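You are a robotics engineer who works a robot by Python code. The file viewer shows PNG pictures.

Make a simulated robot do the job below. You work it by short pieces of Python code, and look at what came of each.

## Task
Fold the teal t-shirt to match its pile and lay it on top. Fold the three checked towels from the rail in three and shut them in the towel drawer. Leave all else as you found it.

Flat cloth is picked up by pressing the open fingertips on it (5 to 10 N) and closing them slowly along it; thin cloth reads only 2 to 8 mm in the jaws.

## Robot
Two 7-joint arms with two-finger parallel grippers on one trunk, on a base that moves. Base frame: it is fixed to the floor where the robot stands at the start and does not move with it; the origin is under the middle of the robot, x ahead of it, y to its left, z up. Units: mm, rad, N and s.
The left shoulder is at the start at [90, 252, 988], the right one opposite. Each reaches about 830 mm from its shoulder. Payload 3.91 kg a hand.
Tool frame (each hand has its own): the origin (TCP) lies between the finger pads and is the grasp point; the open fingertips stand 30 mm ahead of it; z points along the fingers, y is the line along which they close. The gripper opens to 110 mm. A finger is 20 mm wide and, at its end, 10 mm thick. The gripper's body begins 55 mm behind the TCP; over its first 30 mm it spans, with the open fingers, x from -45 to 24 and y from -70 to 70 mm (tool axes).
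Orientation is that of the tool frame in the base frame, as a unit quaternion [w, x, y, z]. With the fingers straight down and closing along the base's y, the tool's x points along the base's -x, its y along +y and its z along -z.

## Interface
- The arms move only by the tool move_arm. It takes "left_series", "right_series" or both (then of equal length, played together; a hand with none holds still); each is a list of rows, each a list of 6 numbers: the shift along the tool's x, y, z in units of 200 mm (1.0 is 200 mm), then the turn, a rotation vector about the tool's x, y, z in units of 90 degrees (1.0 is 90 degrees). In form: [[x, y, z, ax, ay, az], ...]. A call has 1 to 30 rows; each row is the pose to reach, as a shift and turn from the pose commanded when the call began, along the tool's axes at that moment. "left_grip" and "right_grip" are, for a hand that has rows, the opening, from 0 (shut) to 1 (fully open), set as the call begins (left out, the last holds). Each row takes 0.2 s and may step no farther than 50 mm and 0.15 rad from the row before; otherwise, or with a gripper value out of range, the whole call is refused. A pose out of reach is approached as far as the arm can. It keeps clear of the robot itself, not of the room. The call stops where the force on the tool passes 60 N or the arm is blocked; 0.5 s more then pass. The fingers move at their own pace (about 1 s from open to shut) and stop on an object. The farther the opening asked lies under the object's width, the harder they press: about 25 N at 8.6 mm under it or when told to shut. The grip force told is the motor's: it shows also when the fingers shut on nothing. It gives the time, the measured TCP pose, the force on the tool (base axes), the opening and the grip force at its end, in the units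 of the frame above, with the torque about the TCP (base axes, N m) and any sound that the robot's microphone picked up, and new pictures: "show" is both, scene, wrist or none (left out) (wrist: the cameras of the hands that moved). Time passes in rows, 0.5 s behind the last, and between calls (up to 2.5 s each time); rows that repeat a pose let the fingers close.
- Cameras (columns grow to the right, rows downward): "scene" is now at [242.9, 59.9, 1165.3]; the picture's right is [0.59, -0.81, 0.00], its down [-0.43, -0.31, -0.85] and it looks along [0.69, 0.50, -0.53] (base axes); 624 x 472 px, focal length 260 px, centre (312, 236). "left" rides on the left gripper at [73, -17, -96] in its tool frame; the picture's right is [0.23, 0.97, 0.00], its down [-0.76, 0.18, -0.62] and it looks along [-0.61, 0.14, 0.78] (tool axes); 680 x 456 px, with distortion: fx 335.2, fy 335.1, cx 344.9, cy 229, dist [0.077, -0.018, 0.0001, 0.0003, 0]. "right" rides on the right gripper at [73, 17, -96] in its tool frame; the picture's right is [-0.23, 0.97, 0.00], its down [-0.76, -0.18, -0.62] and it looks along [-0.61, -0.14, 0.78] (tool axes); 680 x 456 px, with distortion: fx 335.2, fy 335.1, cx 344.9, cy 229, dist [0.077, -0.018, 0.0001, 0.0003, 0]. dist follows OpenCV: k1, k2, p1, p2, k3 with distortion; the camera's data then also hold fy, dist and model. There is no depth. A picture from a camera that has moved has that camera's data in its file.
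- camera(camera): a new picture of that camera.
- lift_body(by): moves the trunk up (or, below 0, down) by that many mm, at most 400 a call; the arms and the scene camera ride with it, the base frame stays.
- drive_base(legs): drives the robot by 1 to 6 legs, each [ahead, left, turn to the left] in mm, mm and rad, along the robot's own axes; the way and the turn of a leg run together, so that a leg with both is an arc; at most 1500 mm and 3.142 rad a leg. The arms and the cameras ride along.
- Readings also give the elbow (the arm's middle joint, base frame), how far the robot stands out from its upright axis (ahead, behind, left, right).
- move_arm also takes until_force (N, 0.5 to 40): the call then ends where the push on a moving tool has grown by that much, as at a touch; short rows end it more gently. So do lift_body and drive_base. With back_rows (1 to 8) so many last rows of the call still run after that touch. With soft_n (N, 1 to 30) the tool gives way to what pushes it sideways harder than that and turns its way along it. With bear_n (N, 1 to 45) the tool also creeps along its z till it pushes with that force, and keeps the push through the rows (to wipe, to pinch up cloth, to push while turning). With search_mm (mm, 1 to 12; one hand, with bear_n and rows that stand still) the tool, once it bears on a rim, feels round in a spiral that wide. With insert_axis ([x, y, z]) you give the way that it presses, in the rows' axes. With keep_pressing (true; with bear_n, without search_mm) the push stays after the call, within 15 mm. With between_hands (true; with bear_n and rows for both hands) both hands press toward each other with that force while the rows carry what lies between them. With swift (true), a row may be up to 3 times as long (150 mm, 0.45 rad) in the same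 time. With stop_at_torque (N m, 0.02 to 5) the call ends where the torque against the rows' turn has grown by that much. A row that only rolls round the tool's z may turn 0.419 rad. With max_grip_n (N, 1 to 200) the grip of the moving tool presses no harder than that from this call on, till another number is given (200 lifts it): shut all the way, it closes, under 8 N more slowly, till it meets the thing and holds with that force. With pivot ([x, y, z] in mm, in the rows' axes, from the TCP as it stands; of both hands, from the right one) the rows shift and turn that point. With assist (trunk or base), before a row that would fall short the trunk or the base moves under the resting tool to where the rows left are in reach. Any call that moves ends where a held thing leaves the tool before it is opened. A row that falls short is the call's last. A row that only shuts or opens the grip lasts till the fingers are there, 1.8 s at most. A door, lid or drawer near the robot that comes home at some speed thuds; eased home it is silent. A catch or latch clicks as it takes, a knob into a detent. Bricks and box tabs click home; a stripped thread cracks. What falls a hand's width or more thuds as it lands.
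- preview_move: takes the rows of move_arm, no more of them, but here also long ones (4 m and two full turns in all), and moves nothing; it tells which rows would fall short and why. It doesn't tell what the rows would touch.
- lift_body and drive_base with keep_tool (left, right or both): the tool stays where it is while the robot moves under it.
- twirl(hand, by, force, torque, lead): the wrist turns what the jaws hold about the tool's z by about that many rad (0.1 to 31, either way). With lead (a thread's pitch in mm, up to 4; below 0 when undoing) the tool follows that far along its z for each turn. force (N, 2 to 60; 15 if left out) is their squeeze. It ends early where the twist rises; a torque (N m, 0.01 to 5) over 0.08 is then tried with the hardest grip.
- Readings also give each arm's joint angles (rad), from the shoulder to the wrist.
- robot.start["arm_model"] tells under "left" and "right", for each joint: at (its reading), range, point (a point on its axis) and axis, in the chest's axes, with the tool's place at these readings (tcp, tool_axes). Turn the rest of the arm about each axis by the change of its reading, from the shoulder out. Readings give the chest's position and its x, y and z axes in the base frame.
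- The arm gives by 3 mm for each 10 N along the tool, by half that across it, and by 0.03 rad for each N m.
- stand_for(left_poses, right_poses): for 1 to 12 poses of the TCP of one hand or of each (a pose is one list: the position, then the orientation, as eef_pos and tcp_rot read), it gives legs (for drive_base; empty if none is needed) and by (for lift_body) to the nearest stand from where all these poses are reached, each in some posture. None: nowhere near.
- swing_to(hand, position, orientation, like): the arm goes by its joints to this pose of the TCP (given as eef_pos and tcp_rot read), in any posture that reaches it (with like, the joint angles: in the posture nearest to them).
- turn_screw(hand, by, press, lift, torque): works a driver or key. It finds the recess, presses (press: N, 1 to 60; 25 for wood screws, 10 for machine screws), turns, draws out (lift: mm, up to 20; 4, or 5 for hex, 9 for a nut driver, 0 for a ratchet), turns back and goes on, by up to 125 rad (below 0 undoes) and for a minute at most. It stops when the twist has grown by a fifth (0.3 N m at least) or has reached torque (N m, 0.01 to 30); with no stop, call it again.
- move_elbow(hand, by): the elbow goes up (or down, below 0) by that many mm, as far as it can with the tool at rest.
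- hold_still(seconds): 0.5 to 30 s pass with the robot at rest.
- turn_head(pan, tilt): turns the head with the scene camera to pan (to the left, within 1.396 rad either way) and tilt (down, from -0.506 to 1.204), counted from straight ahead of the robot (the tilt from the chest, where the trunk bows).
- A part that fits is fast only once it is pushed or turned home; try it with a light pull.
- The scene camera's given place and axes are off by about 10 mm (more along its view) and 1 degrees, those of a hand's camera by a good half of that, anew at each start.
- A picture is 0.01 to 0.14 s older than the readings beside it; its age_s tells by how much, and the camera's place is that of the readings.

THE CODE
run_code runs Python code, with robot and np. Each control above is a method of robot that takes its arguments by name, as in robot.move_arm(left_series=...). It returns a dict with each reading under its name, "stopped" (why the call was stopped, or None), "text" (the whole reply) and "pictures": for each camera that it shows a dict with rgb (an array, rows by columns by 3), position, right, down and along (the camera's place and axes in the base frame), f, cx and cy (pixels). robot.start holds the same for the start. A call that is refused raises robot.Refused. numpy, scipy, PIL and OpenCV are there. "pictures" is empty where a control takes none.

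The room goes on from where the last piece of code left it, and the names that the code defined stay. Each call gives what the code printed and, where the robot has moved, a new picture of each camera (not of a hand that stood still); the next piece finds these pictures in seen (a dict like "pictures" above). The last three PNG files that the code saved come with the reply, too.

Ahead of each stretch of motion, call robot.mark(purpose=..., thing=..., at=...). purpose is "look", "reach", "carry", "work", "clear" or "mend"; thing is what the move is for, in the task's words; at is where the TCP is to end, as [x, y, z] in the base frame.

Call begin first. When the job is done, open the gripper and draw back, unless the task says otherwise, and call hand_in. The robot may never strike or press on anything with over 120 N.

Request:
begin()

```text
The code runs in /workdir/runs/start0.
time_s: 0.0
left_eef_pos: [313.5, 466.5, 798.0]
left_tcp_rot: [-0.005, 0.002, 1.0, 0.0]
left_contact_force: [0.0, 0.0, 0.0]
left_wrist_torque: [0.0, 0.0, 0.0]
left_width: 110.0
left_grip_force: 0.1
left_joint angles: [1.981, -0.305, 1.389, 2.321, 1.644, 1.794, 1.148]
left_elbow: [410.0, 180.0, 921.0]
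right_eef_pos: [483.7, 37.6, 898.5]
right_tcp_rot: [-0.003, -0.001, 1.0, 0.0]
right_contact_force: [0.0, 0.0, 0.0]
right_wrist_torque: [0.0, 0.0, 0.0]
right_width: 110.0
right_grip_force: 0.0
right_joint angles: [2.36, 0.115, -1.457, 1.55, -1.414, 1.705, -1.691]
right_elbow: [420.0, -261.0, 1042.8]
trunk travel left (down, up): [-247.0, 267.0]
robot x, y, heading: [0.5, 1.0, 0.003]
stands out: [530.0, 320.0, 540.0, 320.0]
chest position: [74.0, 0.0, 1000.0]
chest axes: [[0.8052, 0.0, -0.593], [0.0, 1.0, 0.0], [0.593, 0.0, 0.8052]]
head pan, tilt: [0.627, 0.562]
at 0 s; pictures: scene, right, left
```

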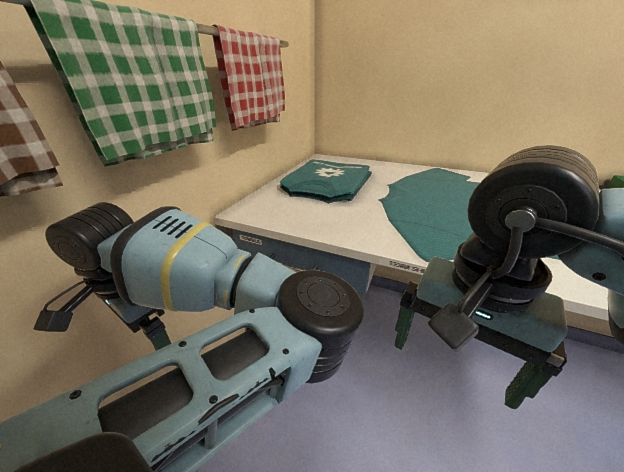

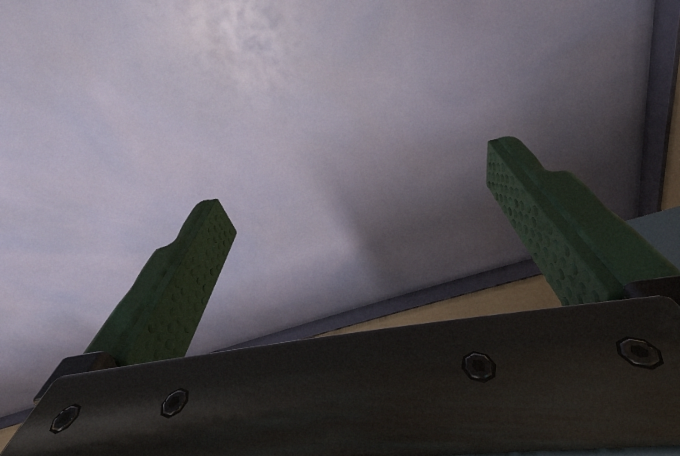

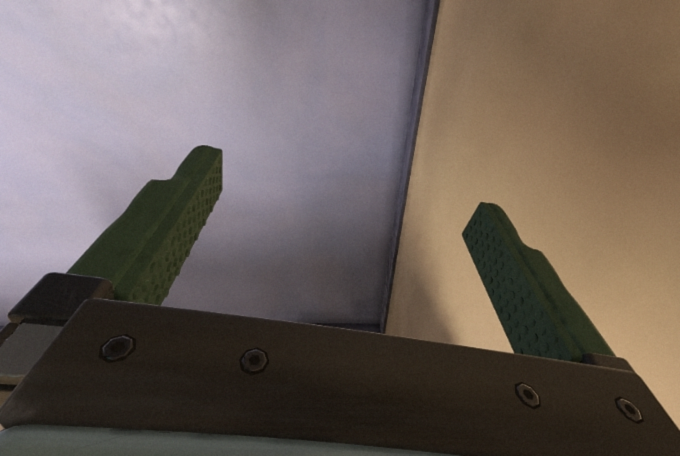

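```python
import numpy as np, cv2, json
from PIL import Image
s=robot.start
print(s.keys())
print(s['text'])
print(s['arm_model'])
for k,v in s['pictures'].items():
    print(k,{a:(b if a!='rgb' else b.shape) for a,b in v.items()})
im=s['pictures']['scene']['rgb']
Image.fromarray(im).resize((1872,1416),Image.LANCZOS).save('s0.png')
print([m for m in dir(robot) if not m.startswith('_')])
```

```text
dict_keys(['stopped', 'text', 'time_s', 'left_eef_pos', 'left_tcp_rot', 'left_contact_force', 'left_wrist_torque', 'left_width', 'left_grip_force', 'left_joint angles', 'left_elbow', 'right_eef_pos', 'right_tcp_rot', 'right_contact_force', 'right_wrist_torque', 'right_width', 'right_grip_force', 'right_joint angles', 'right_elbow', 'trunk travel left (down, up)', 'robot x, y, heading', 'stands out', 'chest position', 'chest axes', 'head pan, tilt', 'pictures', 'arm_model'])
time_s: 0.0
left_eef_pos: [313.5, 466.5, 798.0]
left_tcp_rot: [-0.005, 0.002, 1.0, 0.0]
left_contact_force: [0.0, 0.0, 0.0]
left_wrist_torque: [0.0, 0.0, 0.0]
left_width: 110.0
left_grip_force: 0.1
left_joint angles: [1.981, -0.305, 1.389, 2.321, 1.644, 1.794, 1.148]
left_elbow: [410.0, 180.0, 921.0]
right_eef_pos: [483.7, 37.6, 898.5]
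right_tcp_rot: [-0.003, -0.001, 1.0, 0.0]
right_contact_force: [0.0, 0.0, 0.0]
right_wrist_torque: [0.0, 0.0, 0.0]
right_width: 110.0
right_grip_force: 0.0
right_joint angles: [2.36, 0.115, -1.457, 1.55, -1.414, 1.705, -1.691]
right_elbow: [420.0, -261.0, 1042.8]
trunk travel left (down, up): [-247.0, 267.0]
robot x, y, heading: [0.5, 1.0, 0.003]
stands out: [530.0, 320.0, 540.0, 320.0]
chest position: [74.0, 0.0, 1000.0]
chest axes: [[0.8052, 0.0, -0.593], [0.0, 1.0, 0.0], [0.593, 0.0, 0.8052]]
head pan, tilt: [0.627, 0.562]
{'left': {'at': [1.98182, -0.30456, 1.38946, 2.32094, 1.64375, 1.7942, 1.14808], 'range': [[-1.15192, 2.96706], [-0.40143, 2.56563], [-2.56563, 2.56563], [0.03491, 2.51327], [-2.86234, 2.86234], [-2.00713, 2.00713], [-3.00197, 3.00197]], 'point': [[20.0, 182.0, 0.0], [20.0, 252.0, 0.0], [107.3, 222.1, 38.1], [317.0, 180.3, 135.3], [295.9, 280.5, 144.3], [201.6, 466.6, 133.3], [233.8, 466.6, 88.7]], 'axis': [[0.0, -1.0, 0.0], [-0.3995, 0.0, 0.9167], [-0.8745, 0.2999, -0.3812], [-0.4426, -0.1721, 0.8801], [0.4512, -0.8909, 0.0527], [-0.7407, -0.4067, -0.5348], [-0.5854, 0.0002, 0.8107]], 'slides': [False, False, False, False, False, False, False], 'tcp': [312.9, 466.6, -20.7], 'tool_axes': [[-0.8107, 0.0039, -0.5854], [0.0033, 1.0, 0.0021], [0.5854, -0.0002, -0.8107]]}, 'right': {'at': [2.36038, 0.11554, -1.45718, 1.54898, -1.41302, 1.70449, -1.6907], 'range': [[-1.15192, 2.96706], [-0.40143, 2.56563], [-2.56563, 2.56563], [0.03491, 2.51327], [-2.86234, 2.86234], [-2.00713, 2.00713], [-3.00197, 3.00197]], 'point': [[20.0, -182.0, 0.0], [20.0, -252.0, 0.0], [89.8, -263.5, 70.4], [252.8, -260.8, 239.6], [275.3, -168.1, 278.0], [278.5, 37.5, 314.9], [310.8, 37.5, 270.4]], 'axis': [[0.0, -1.0, 0.0], [0.7101, 0.0, -0.7041], [0.6994, -0.1153, 0.7053], [-0.7147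, -0.1127, 0.6903], [0.0153, 0.9842, 0.1765], [-0.8029, 0.1174, -0.5845], [0.5886, 0.0005, -0.8084]], 'slides': [False, False, False, False, False, False, False], 'tcp': [390.3, 37.6, 161.3], 'tool_axes': [[-0.8084, -0.0023, -0.5886], [-0.0021, 1.0, -0.0009], [0.5886, 0.0005, -0.8084]]}}
scene {'position': array([ 242.9,   59.9, 1165.3]), 'right': array([ 0.5863, -0.8101,  0.    ]), 'down': array([-0.4319, -0.3126, -0.846 ]), 'along': array([ 0.6853,  0.496 , -0.5332]), 'f': 260.1, 'cx': 312.0, 'cy': 236.0, 'age_s': 0.097, 'rgb': (472, 624, 3)}
right {'position': array([411.2,  54.2, 995.8]), 'right': array([2.280e-01, 9.737e-01, 6.000e-04]), 'down': array([ 0.7642, -0.1794,  0.6196]), 'along': array([ 0.6034, -0.1408, -0.7849]), 'f': 335.2, 'cx': 344.9, 'cy': 229.0, 'fy': 335.1, 'dist': array([ 0.077 , -0.018 ,  0.0001,  0.0003,  0.    ]), 'model': 'radial', 'age_s': 0.103, 'rgb': (456, 680, 3)}
left {'position': array([242.6, 450.3, 894.1]), 'right': array([-0.2206,  0.9753,  0.0025]), 'down': array([0.768, 0.172, 0.617]), 'along': array([ 0.6013,  0.1381, -0.7869]), 'f': 335.2, 'cx': 344.9, 'cy': 229.0, 'fy': 335.1, 'dist': array([ 0.077 , -0.018 ,  0.0001,  0.0003,  0.    ]), 'model': 'radial', 'age_s': 0.1, 'rgb': (456, 680, 3)}
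['Refused', 'start']
at 0 s; pictures: s0.png
```

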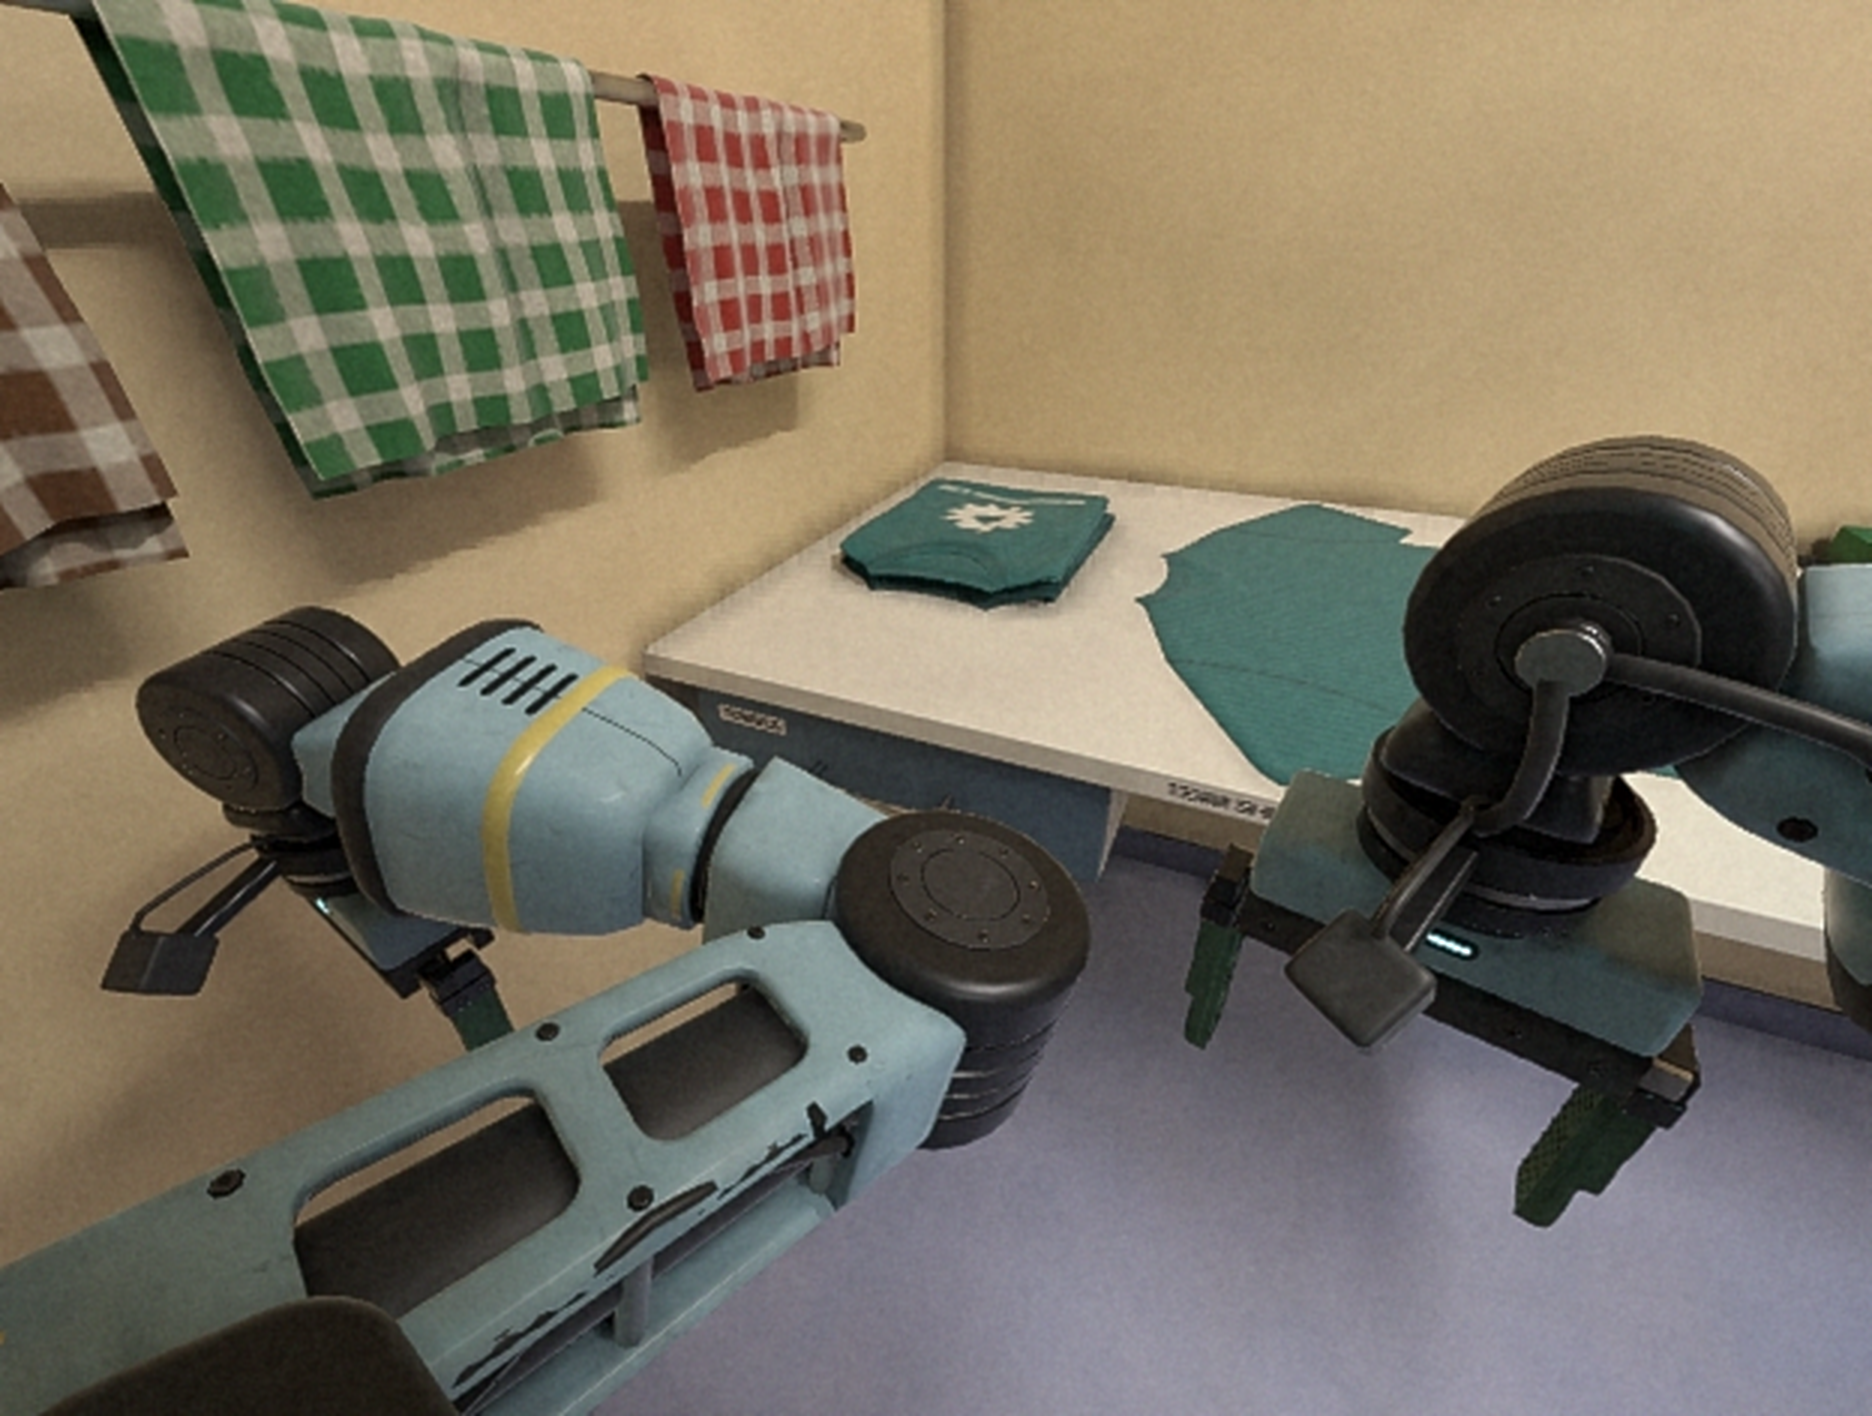

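```python
PICS={}
def keep(name,p):
    PICS[name]=p
    return p
def up(p,fn,scale=3,box=None):
    im=Image.fromarray(p['rgb'])
    if box: im=im.crop(box)
    im.resize((int(im.width*scale),int(im.height*scale)),Image.LANCZOS).save(fn)
def ray(p,u,v):
    if 'dist' in p:
        K=np.array([[p['f'],0,p['cx']],[0,p['fy'],p['cy']],[0,0,1.]])
        x,y=cv2.undistortPoints(np.array([[[u,v]]],float),K,np.array(p['dist']))[0,0]
    else:
        x,y=(u-p['cx'])/p['f'],(v-p['cy'])/p['f']
    d=np.array(p['along'])+x*np.array(p['right'])+y*np.array(p['down'])
    return np.array(p['position'],float),d/np.linalg.norm(d)
def onplane(p,u,v,val,ax=2):
    o,d=ray(p,u,v); return o+d*(val-o[ax])/d[ax]
def proj(p,P):
    P=np.atleast_2d(np.array(P,float))-p['position']
    z=P@p['along']; x=P@p['right']/z; y=P@p['down']/z
    if 'dist' in p:
        k1,k2,p1,p2,k3=p['dist']; r2=x*x+y*y; f=1+k1*r2+k2*r2*r2
        x,y=x*f+2*p1*x*y+p2*(r2+2*x*x),y*f+p1*(r2+2*y*y)+2*p2*x*y
        return np.stack([p['f']*x+p['cx'],p['fy']*y+p['cy']],-1)
    return np.stack([p['f']*x+p['cx'],p['f']*y+p['cy']],-1)
def tri(obs):
    A=np.zeros((3,3));b=np.zeros(3);R=[]
    for p,u,v in obs:
        o,d=ray(p,u,v);M=np.eye(3)-np.outer(d,d);A+=M;b+=M@o;R.append((o,M))
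    X=np.linalg.solve(A,b)
    return X,[round(float(np.linalg.norm(M@(X-o))),1) for o,M in R]
keep('s0',s['pictures']['scene'])
robot.mark(purpose='look',thing='table and t-shirt piles',at=[483.7,37.6,898.5])
r=robot.turn_head(pan=-0.35,tilt=0.0)
print(r['text'])
keep('s1',r['pictures']['scene']); up(PICS['s1'],'s1.png')
```

```text
time_s: 1.6
left_eef_pos: [313.4, 466.5, 798.0]
left_tcp_rot: [-0.005, 0.002, 1.0, 0.0]
left_contact_force: [0.0, 0.1, 0.0]
left_wrist_torque: [-0.01, 0.0, 0.0]
left_width: 110.0
left_grip_force: 0.0
left_joint angles: [1.981, -0.305, 1.389, 2.321, 1.644, 1.794, 1.148]
left_elbow: [410.0, 180.0, 921.0]
right_eef_pos: [483.7, 37.6, 898.5]
right_tcp_rot: [-0.003, -0.001, 1.0, 0.0]
right_contact_force: [0.1, 0.2, 0.0]
right_wrist_torque: [-0.02, 0.01, 0.0]
right_width: 110.0
right_grip_force: 0.1
right_joint angles: [2.36, 0.115, -1.457, 1.548, -1.414, 1.705, -1.691]
right_elbow: [420.0, -261.0, 1042.8]
trunk travel left (down, up): [-247.0, 267.0]
robot x, y, heading: [0.5, 1.0, 0.003]
stands out: [530.0, 320.0, 540.0, 320.0]
chest position: [74.0, 0.0, 1000.0]
chest axes: [[0.8052, 0.0, -0.593], [0.0, 1.0, 0.0], [0.593, 0.0, 0.8052]]
head pan, tilt: [-0.353, 0.002]
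at 2 s; pictures: scene, s1.png
```

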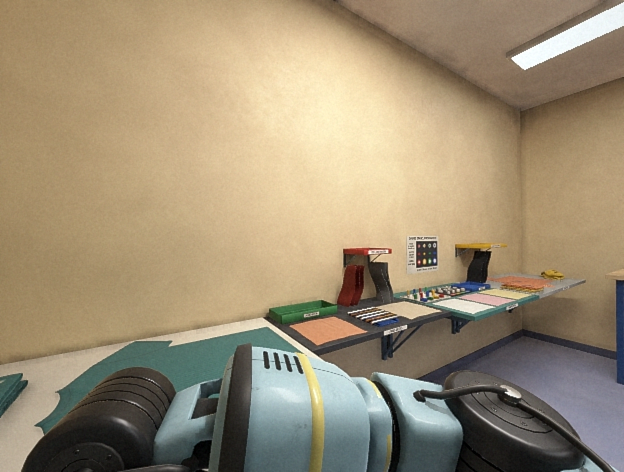

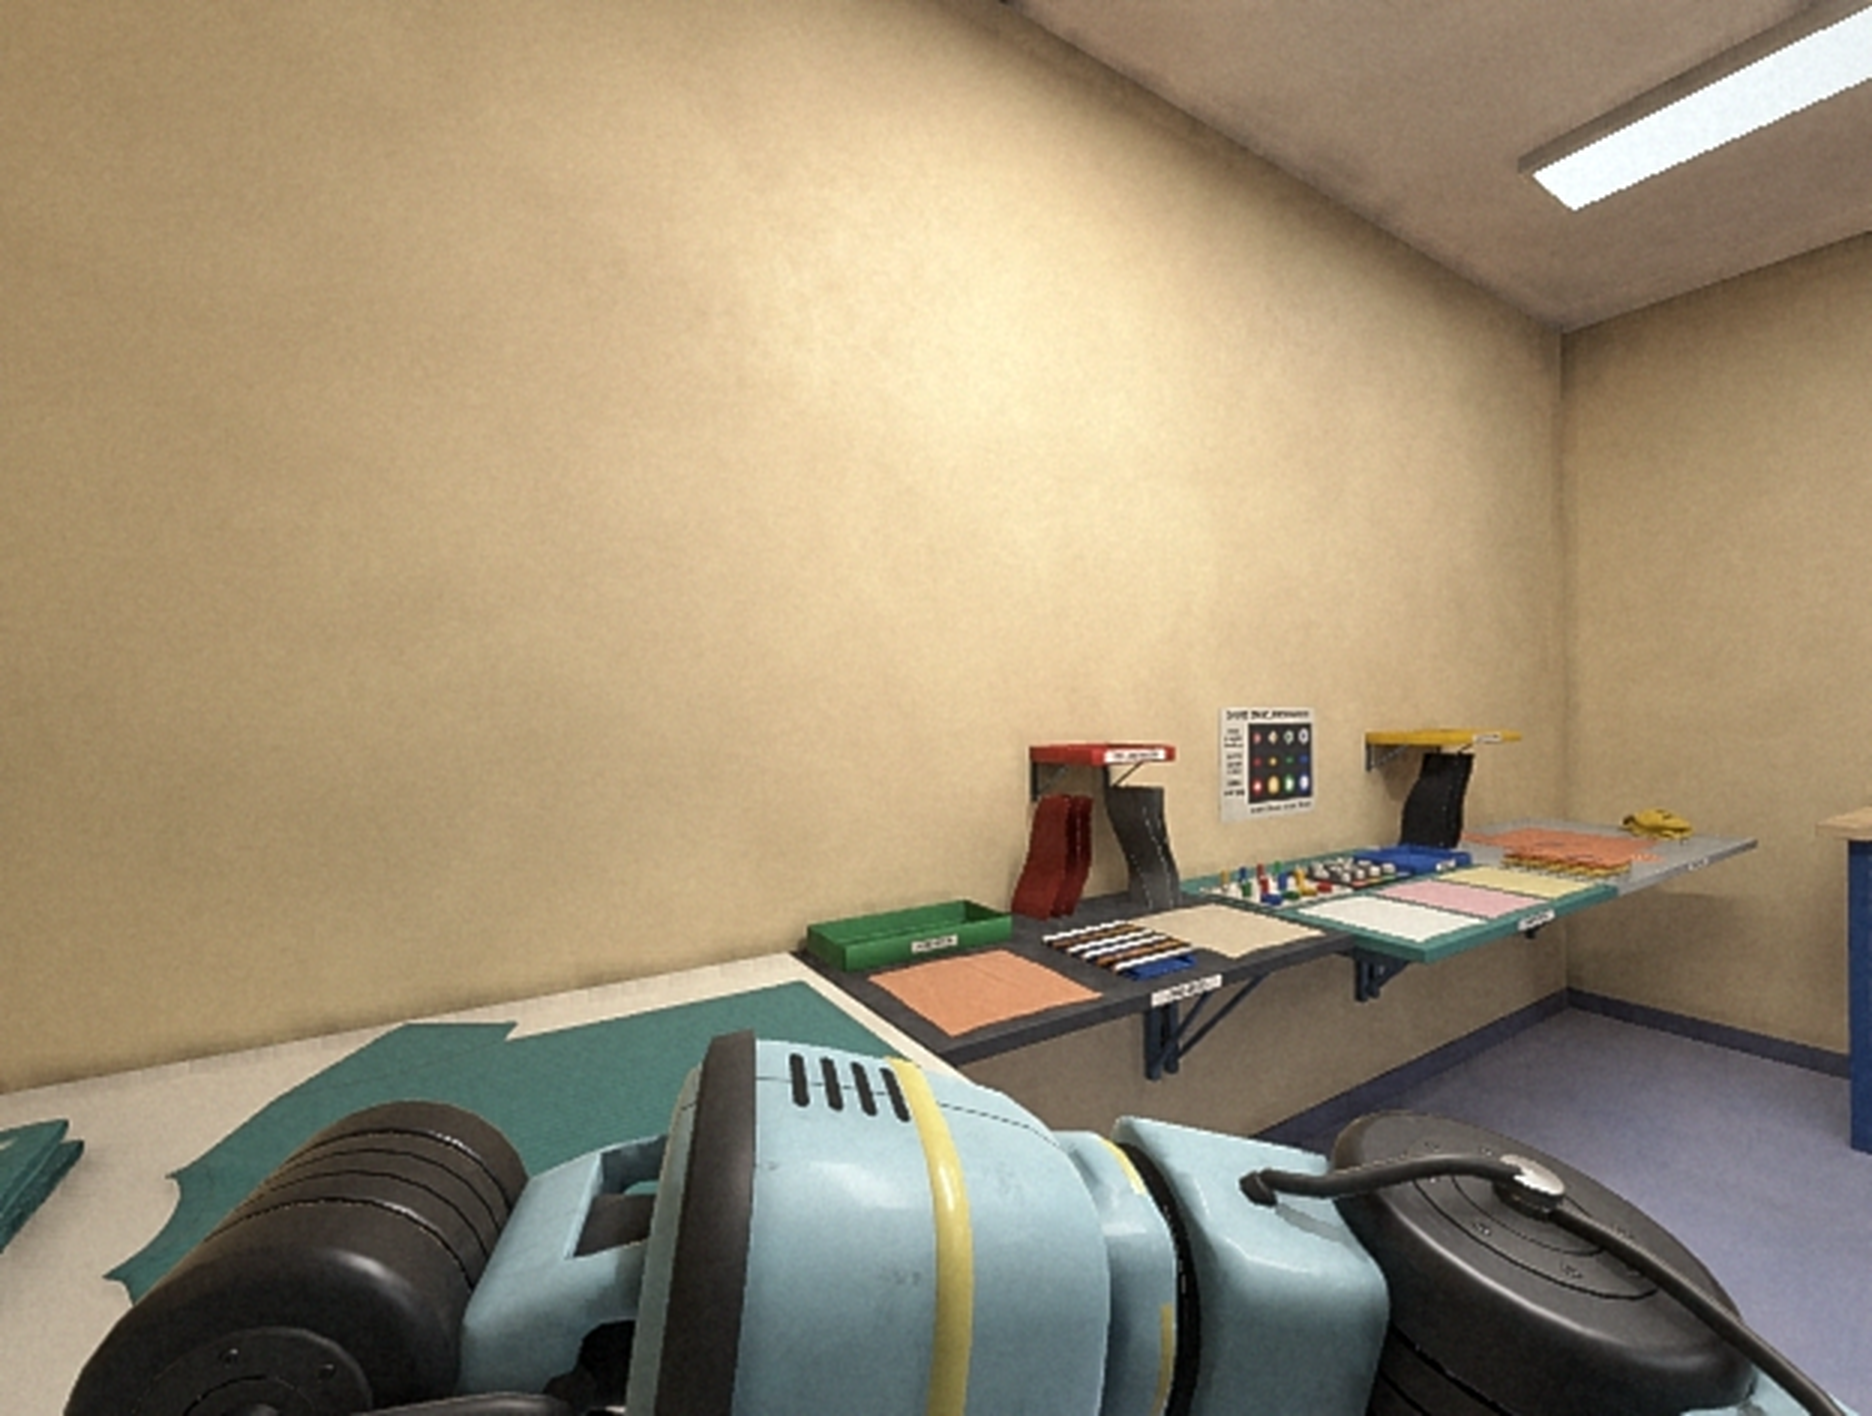

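```python
print({a:b for a,b in PICS['s1'].items() if a!='rgb'})
robot.mark(purpose='look',thing='checked towels on the rail',at=[313.5,466.5,798])
r=robot.turn_head(pan=1.39,tilt=0.15)
keep('s2',r['pictures']['scene']); up(PICS['s2'],'s2.png')
print({a:b for a,b in PICS['s2'].items() if a!='rgb'})
```

```text
{'position': array([ 258.7,  -36.3, 1225.1]), 'right': array([-0.3451, -0.9386,  0.    ]), 'down': array([-1.3e-03,  5.0e-04, -1.0e+00]), 'along': array([ 0.9386, -0.3451, -0.0014]), 'f': 260.1, 'cx': 312.0, 'cy': 236.0, 'age_s': 0.112}
{'position': array([ 179.5,  105.8, 1209.3]), 'right': array([ 0.9836, -0.1805,  0.    ]), 'down': array([-0.0267, -0.1457, -0.989 ]), 'along': array([ 0.1785,  0.9727, -0.1482]), 'f': 260.1, 'cx': 312.0, 'cy': 236.0, 'age_s': 0.103}
at 4 s; pictures: scene, s2.png
```

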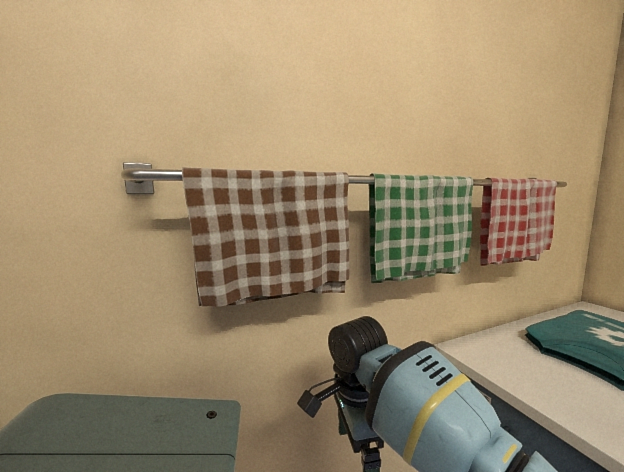

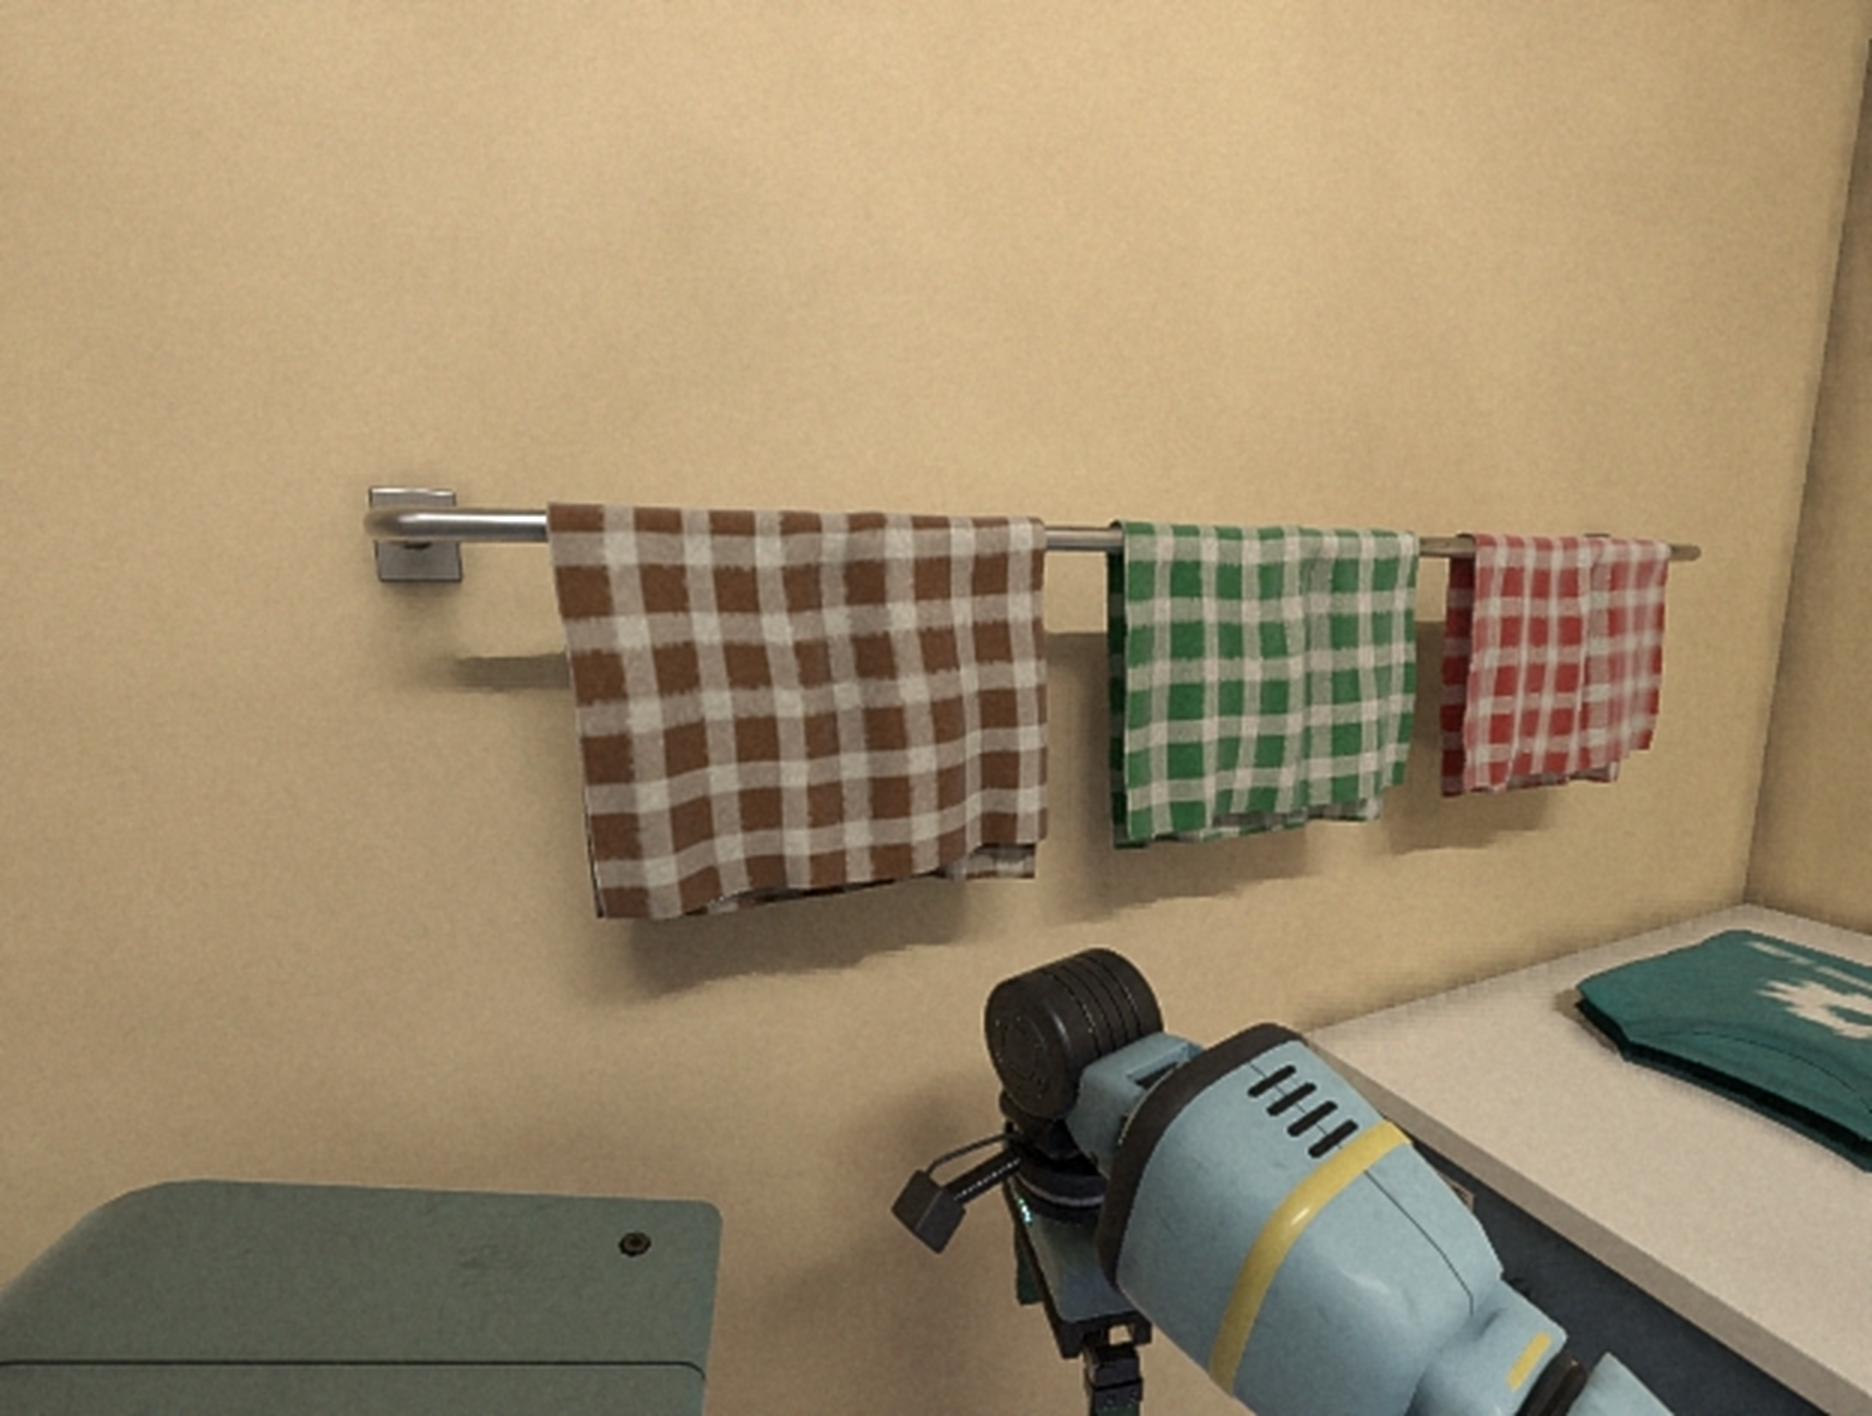

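```python
s0,s1,s2=PICS['s0'],PICS['s1'],PICS['s2']
def T3(*obs): return tri([(p,u/3-0.33,v/3-0.33) for p,u,v in obs])
print('table back-left',T3((s0,945,461),(s2,1746,903)))
print('green bl',T3((s0,323,478),(s2,1129,838)))
print('red top left',T3((s0,655,78),(s2,1477,535)))
print('red top right',T3((s0,840,115),(s2,1668,541)))
print('green top right',T3((s0,586,63),(s2,1416,532)))
print('brown br',T3((s0,177,495),(s2,1046,838)))
print('rail end',T3((s0,864,131),(s2,1700,552)))
print('collar pt',T3((s0,1137,600),(s1,105,1277)))
print('collar pt',T3((s0,1162,556),(s1,166,1175)))
print('sleeve',T3((s0,1412,531),(s1,517,1023)))
print('floor back', onplane(s0,1200/3,878/3,0),onplane(s0,1800/3,1045/3,0))
L=s['pictures']['left']
print('floor left', onplane(L,386,300,0),onplane(L,428,20,0), onplane(L,380,330,0))
R=s['pictures']['right']
print('floor', onplane(R,640,200,0),onplane(R,300,322,0))
print('room corner',onplane(s1,1566/3,1008/3,0))
for z in (700,720,750,780,800):
    print(z,onplane(s0,945/3,461/3,z),onplane(s0,645/3,653/3,z),onplane(s1,790/3,952/3,z))
up(s0,'a.png',8,(200,200,460,300))
```

```text
table back-left (array([1366.44981979,  853.97022467,  811.80237604]), [4.8, 4.8])
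green bl (array([ 386.92645449,  558.52947695, 1051.75651171]), [1.7, 1.7])
red top left (array([ 699.21013078,  636.02018677, 1250.84633462]), [2.2, 2.2])
red top right (array([ 977.54511065,  709.86869183, 1253.88106704]), [2.5, 2.5])
green top right (array([ 642.78340637,  632.93173752, 1252.53863103]), [1.7, 1.7])
brown br (array([ 325.56700999,  541.44814304, 1060.85492329]), [1.6, 1.6])
rail end (array([1006.41721133,  703.40915474, 1243.1452209 ]), [3.2, 3.2])
collar pt (array([1011.8335748 ,  343.46768563,  806.75784446]), [2.7, 2.7])
collar pt (array([1158.1360452 ,  374.40974184,  805.68543044]), [1.9, 1.9])
sleeve (array([1441.23148938,  135.04958848,  804.066654  ]), [4.6, 4.6])
floor back [1525.22168655  309.70492486    0.        ] [1731.60930111 -635.20656363    0.        ]
floor left [1245.4893151   849.89229167    0.        ] [306.4909807  657.33325437   0.        ] [1442.60218971  882.23231558    0.        ]
floor [1.28336942e+03 8.80124214e+02 1.13686838e-13] [1681.69628533 -464.23944072    0.        ]
room corner [ 2352.4757887  -3537.34037559     0.        ]
700 [1695.89968201 1086.57833253  700.        ] [731.31204982 865.72648854 700.        ] [1935.08052698 -319.3698544   700.        ]
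720 [1633.44536514 1042.44859548  720.        ] [710.31862409 831.08963109 720.        ] [1871.23057356 -308.58829453  720.        ]
750 [1539.76388984  976.2539899   750.        ] [678.82848548 779.13434492 750.        ] [1775.45564343 -292.41595472  750.        ]
780 [1446.08241453  910.05938432  780.        ] [647.33834687 727.17905874 780.        ] [1679.68071331 -276.24361491  780.        ]
800 [1383.62809766  865.92964727  800.        ] [626.34492113 692.54220129 800.        ] [1615.83075989 -265.46205504  800.        ]
at 4 s; pictures: none, as the robot has not moved
```

View /workdir/runs/start0/a.png

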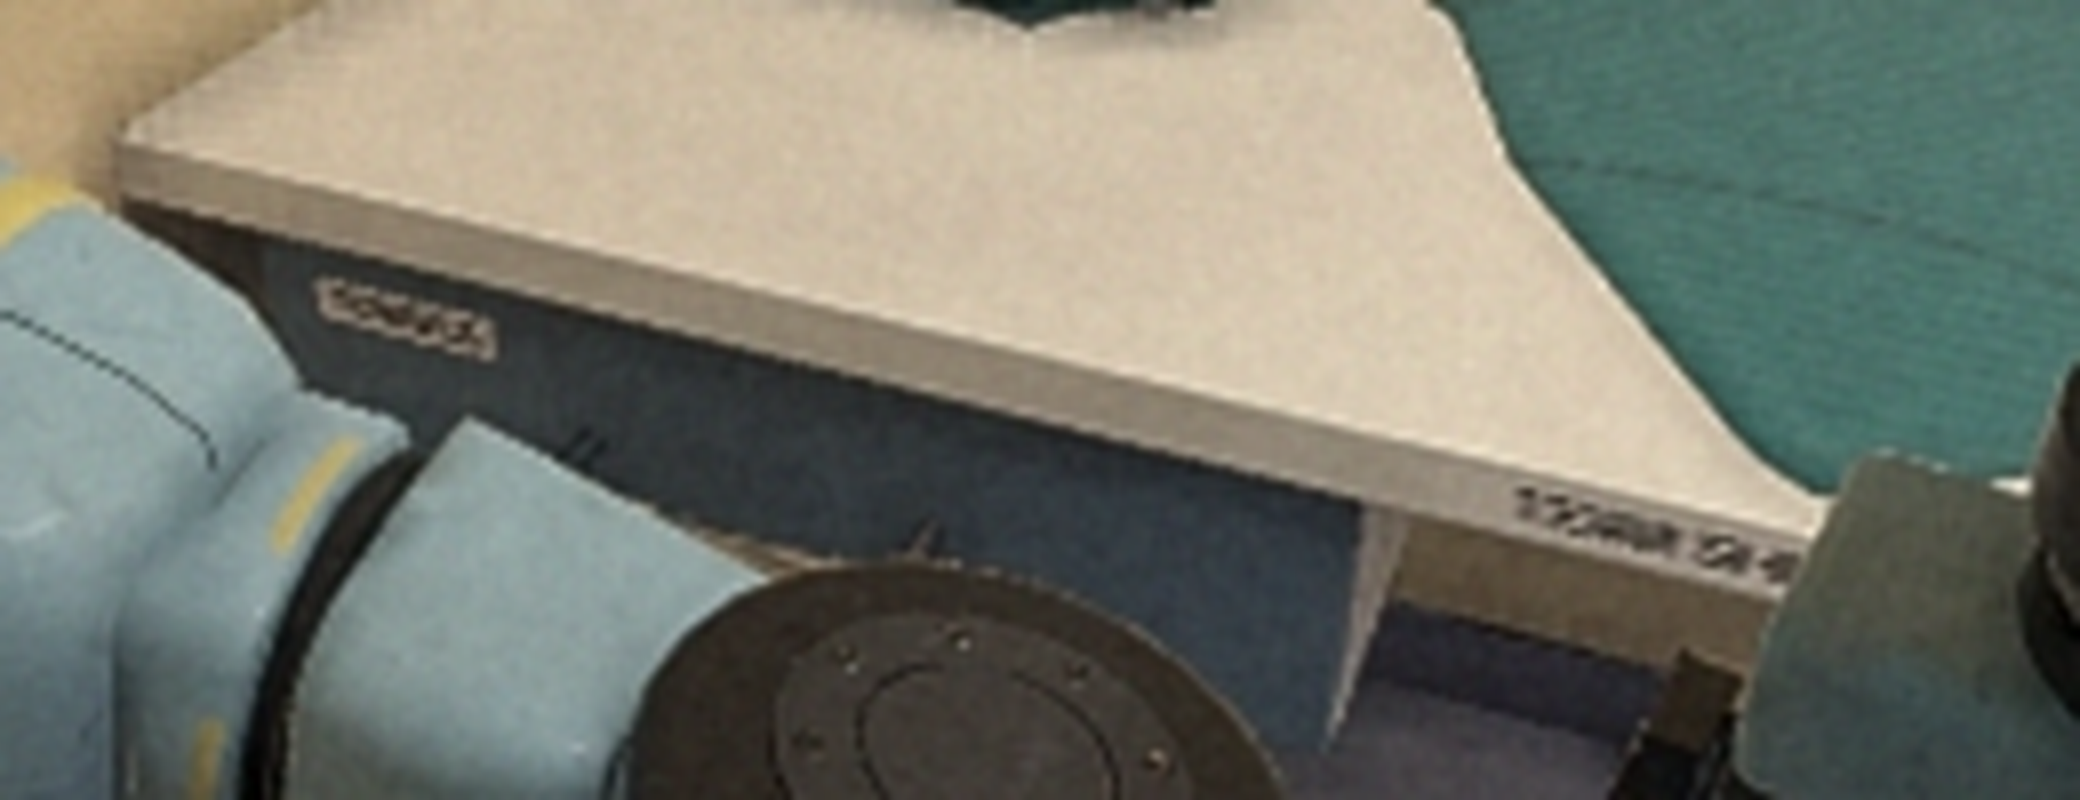

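```python
TH=0.21
def Rz(a): return np.array([[np.cos(a),-np.sin(a),0],[np.sin(a),np.cos(a),0],[0,0,1.]])
def W(P): return np.array(P,float)@Rz(TH).T   # room -> base
def Rm(P): return np.array(P,float)@Rz(TH)    # base -> room
def ortho(p,z,X0=700,X1=1650,Y0=-700,Y1=650,sc=1.0,grid=100,fn=None):
    xs=np.arange(X1,X0,-1/sc); ys=np.arange(Y1,Y0,-1/sc)
    XX,YY=np.meshgrid(xs,ys,indexing='ij')
    P=W(np.stack([XX,YY,np.full_like(XX,z)],-1).reshape(-1,3))
    uv=proj(p,P); zz=(P-p['position'])@p['along']; uv[zz<10]=-100
    if 'dist' in p:
        rr=np.linalg.norm(P-p['position'],axis=1)/np.maximum(zz,1e-3); uv[rr>1.8]=-100
    uv=uv.reshape(XX.shape+(2,)).astype(np.float32)
    im=cv2.remap(p['rgb'],uv[...,0],uv[...,1],cv2.INTER_CUBIC)
    if grid:
        im=im.copy(); ov=im.copy()
        for X in range(int(np.ceil(X0/grid))*grid,X1,grid):
            r_=int((X1-X)*sc); cv2.line(ov,(0,r_),(im.shape[1],r_),(255,255,0),1); cv2.putText(im,str(X),(2,r_-2),0,0.45,(255,0,0),1);cv2.putText(ov,str(X),(2,r_-2),0,0.45,(255,0,0),1)
        for Y in range(int(np.ceil(Y0/grid))*grid,Y1,grid):
            c=int((Y1-Y)*sc); cv2.line(ov,(c,0),(c,im.shape[0]),(255,255,0),1); cv2.putText(im,str(Y),(c+2,12),0,0.45,(255,0,0),1);cv2.putText(ov,str(Y),(c+2,12),0,0.45,(255,0,0),1)
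        im=cv2.addWeighted(im,0.7,ov,0.3,0)
    if fn: Image.fromarray(im).save(fn)
    return im
ortho(s0,795,fn='a.png');ortho(s1,795,fn='b.png')
robot.mark(purpose='look',thing='x',at=[313.5,466.5,798]) if False else None
print(robot.preview_move(left_series=[[0,0,-1,0,0,0]])['text'])
```

```text
every row is in reach
at 4 s; pictures: scene, a.png, b.png
```

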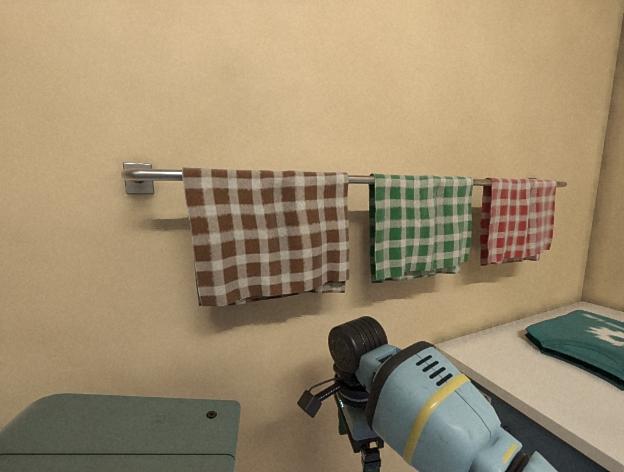

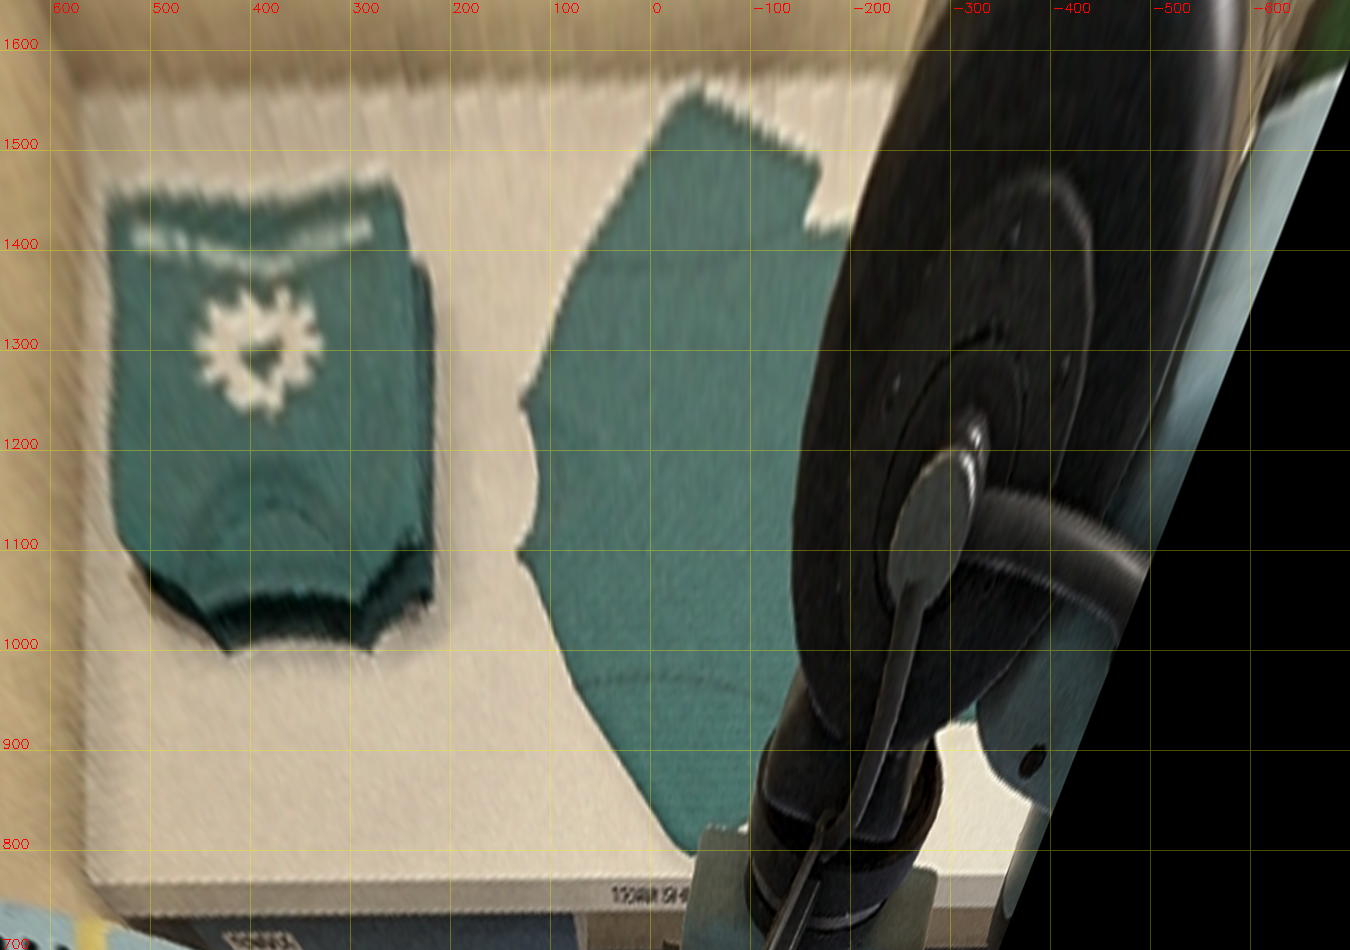

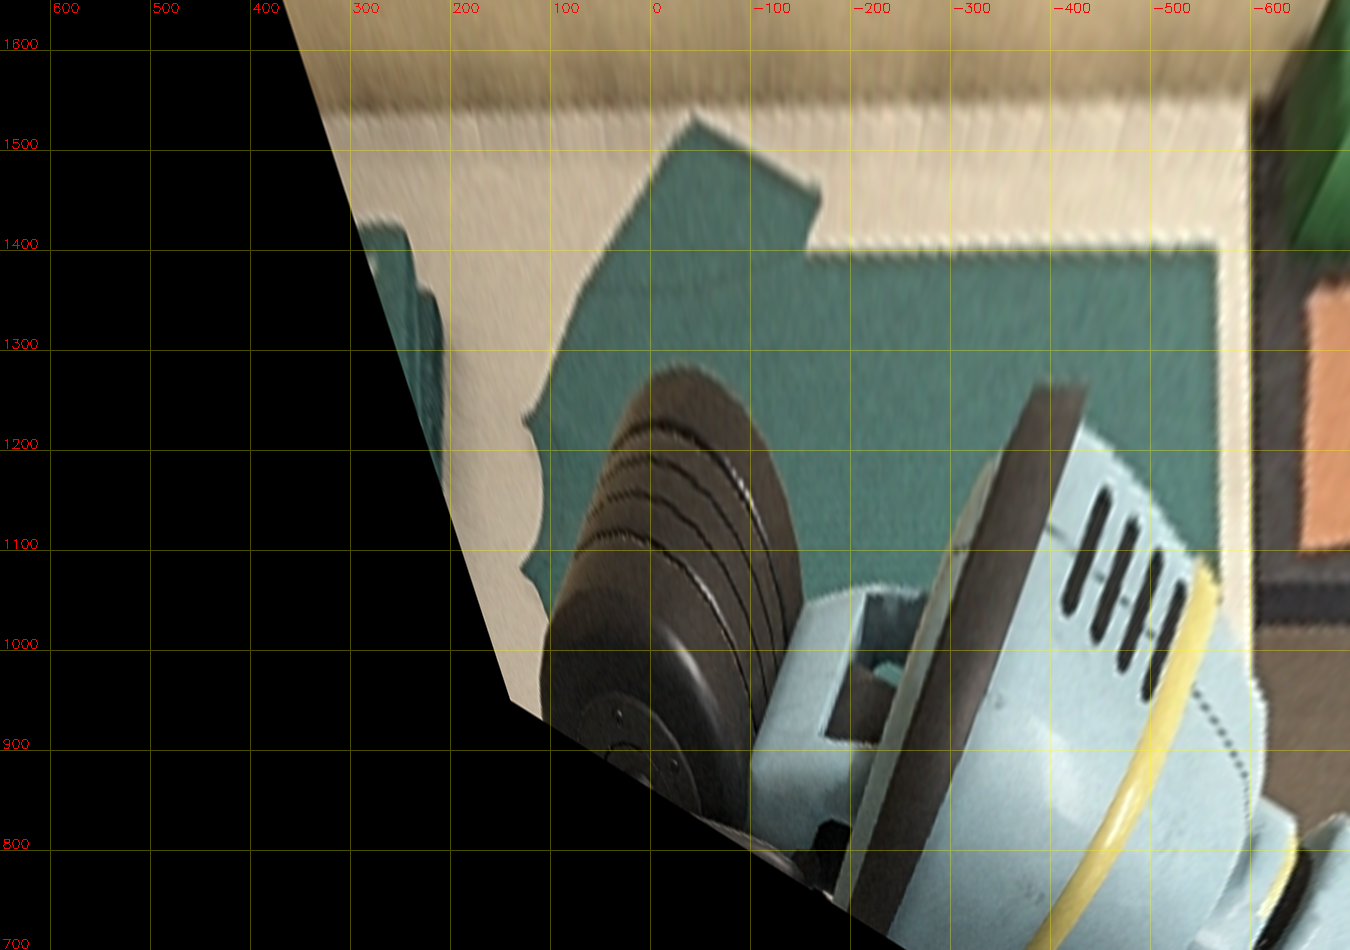

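```python
from scipy.spatial.transform import Rotation as Ro, Slerp
R0=np.diag([-1.,1,-1])
def Ry(a): return Ro.from_rotvec([0,a,0]).as_matrix()
def Rx(a): return Ro.from_rotvec([a,0,0]).as_matrix()
def ori(yaw=0,tilt=0,roll=0):
    # room-frame tool orientation; tilt>0: fingers lean toward the yawed +X
    return Rz(np.radians(yaw))@Ry(-np.radians(tilt))@R0@Rz(np.radians(roll))
def q_of(R):
    x,y,z,w=Ro.from_matrix(R).as_quat(); return [w,x,y,z]
def R_of(q): return Ro.from_quat([q[1],q[2],q[3],q[0]]).as_matrix()
def pose7(P,R): return [float(a) for a in list(W(P))+q_of(Rz(TH)@R)]
for X,t in [(1200,0),(1300,0),(1350,0),(1400,0),(1400,30),(1480,30),(1480,40)]:
    try:
        r=robot.stand_for(left_poses=[pose7([X,-50,825],ori(0,t))],right_poses=[pose7([min(X,1390),-520,825],ori(0,t))])
        print(X,t,r['text'])
    except Exception as e: print(X,t,e)
print(r.keys())
```

```text
1200 0 legs: [[675.0, -75.0, 0.0]]
by: 0.0
1300 0 legs: [[750.0, -75.0, 0.0], [0.0, 0.0, 0.262]]
by: 100.0
1350 0 legs: [[825.0, -150.0, 0.0], [0.0, 0.0, 0.262]]
by: 200.0
1400 0 legs: None
by: None
1400 30 legs: [[750.0, 0.0, 0.0], [0.0, 0.0, 0.262]]
by: 100.0
1480 30 legs: [[825.0, -150.0, 0.0]]
by: 200.0
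1480 40 legs: [[825.0, -150.0, 0.0]]
by: 200.0
dict_keys(['stopped', 'text', 'legs', 'by', 'pictures'])
at 4 s; pictures: scene
```

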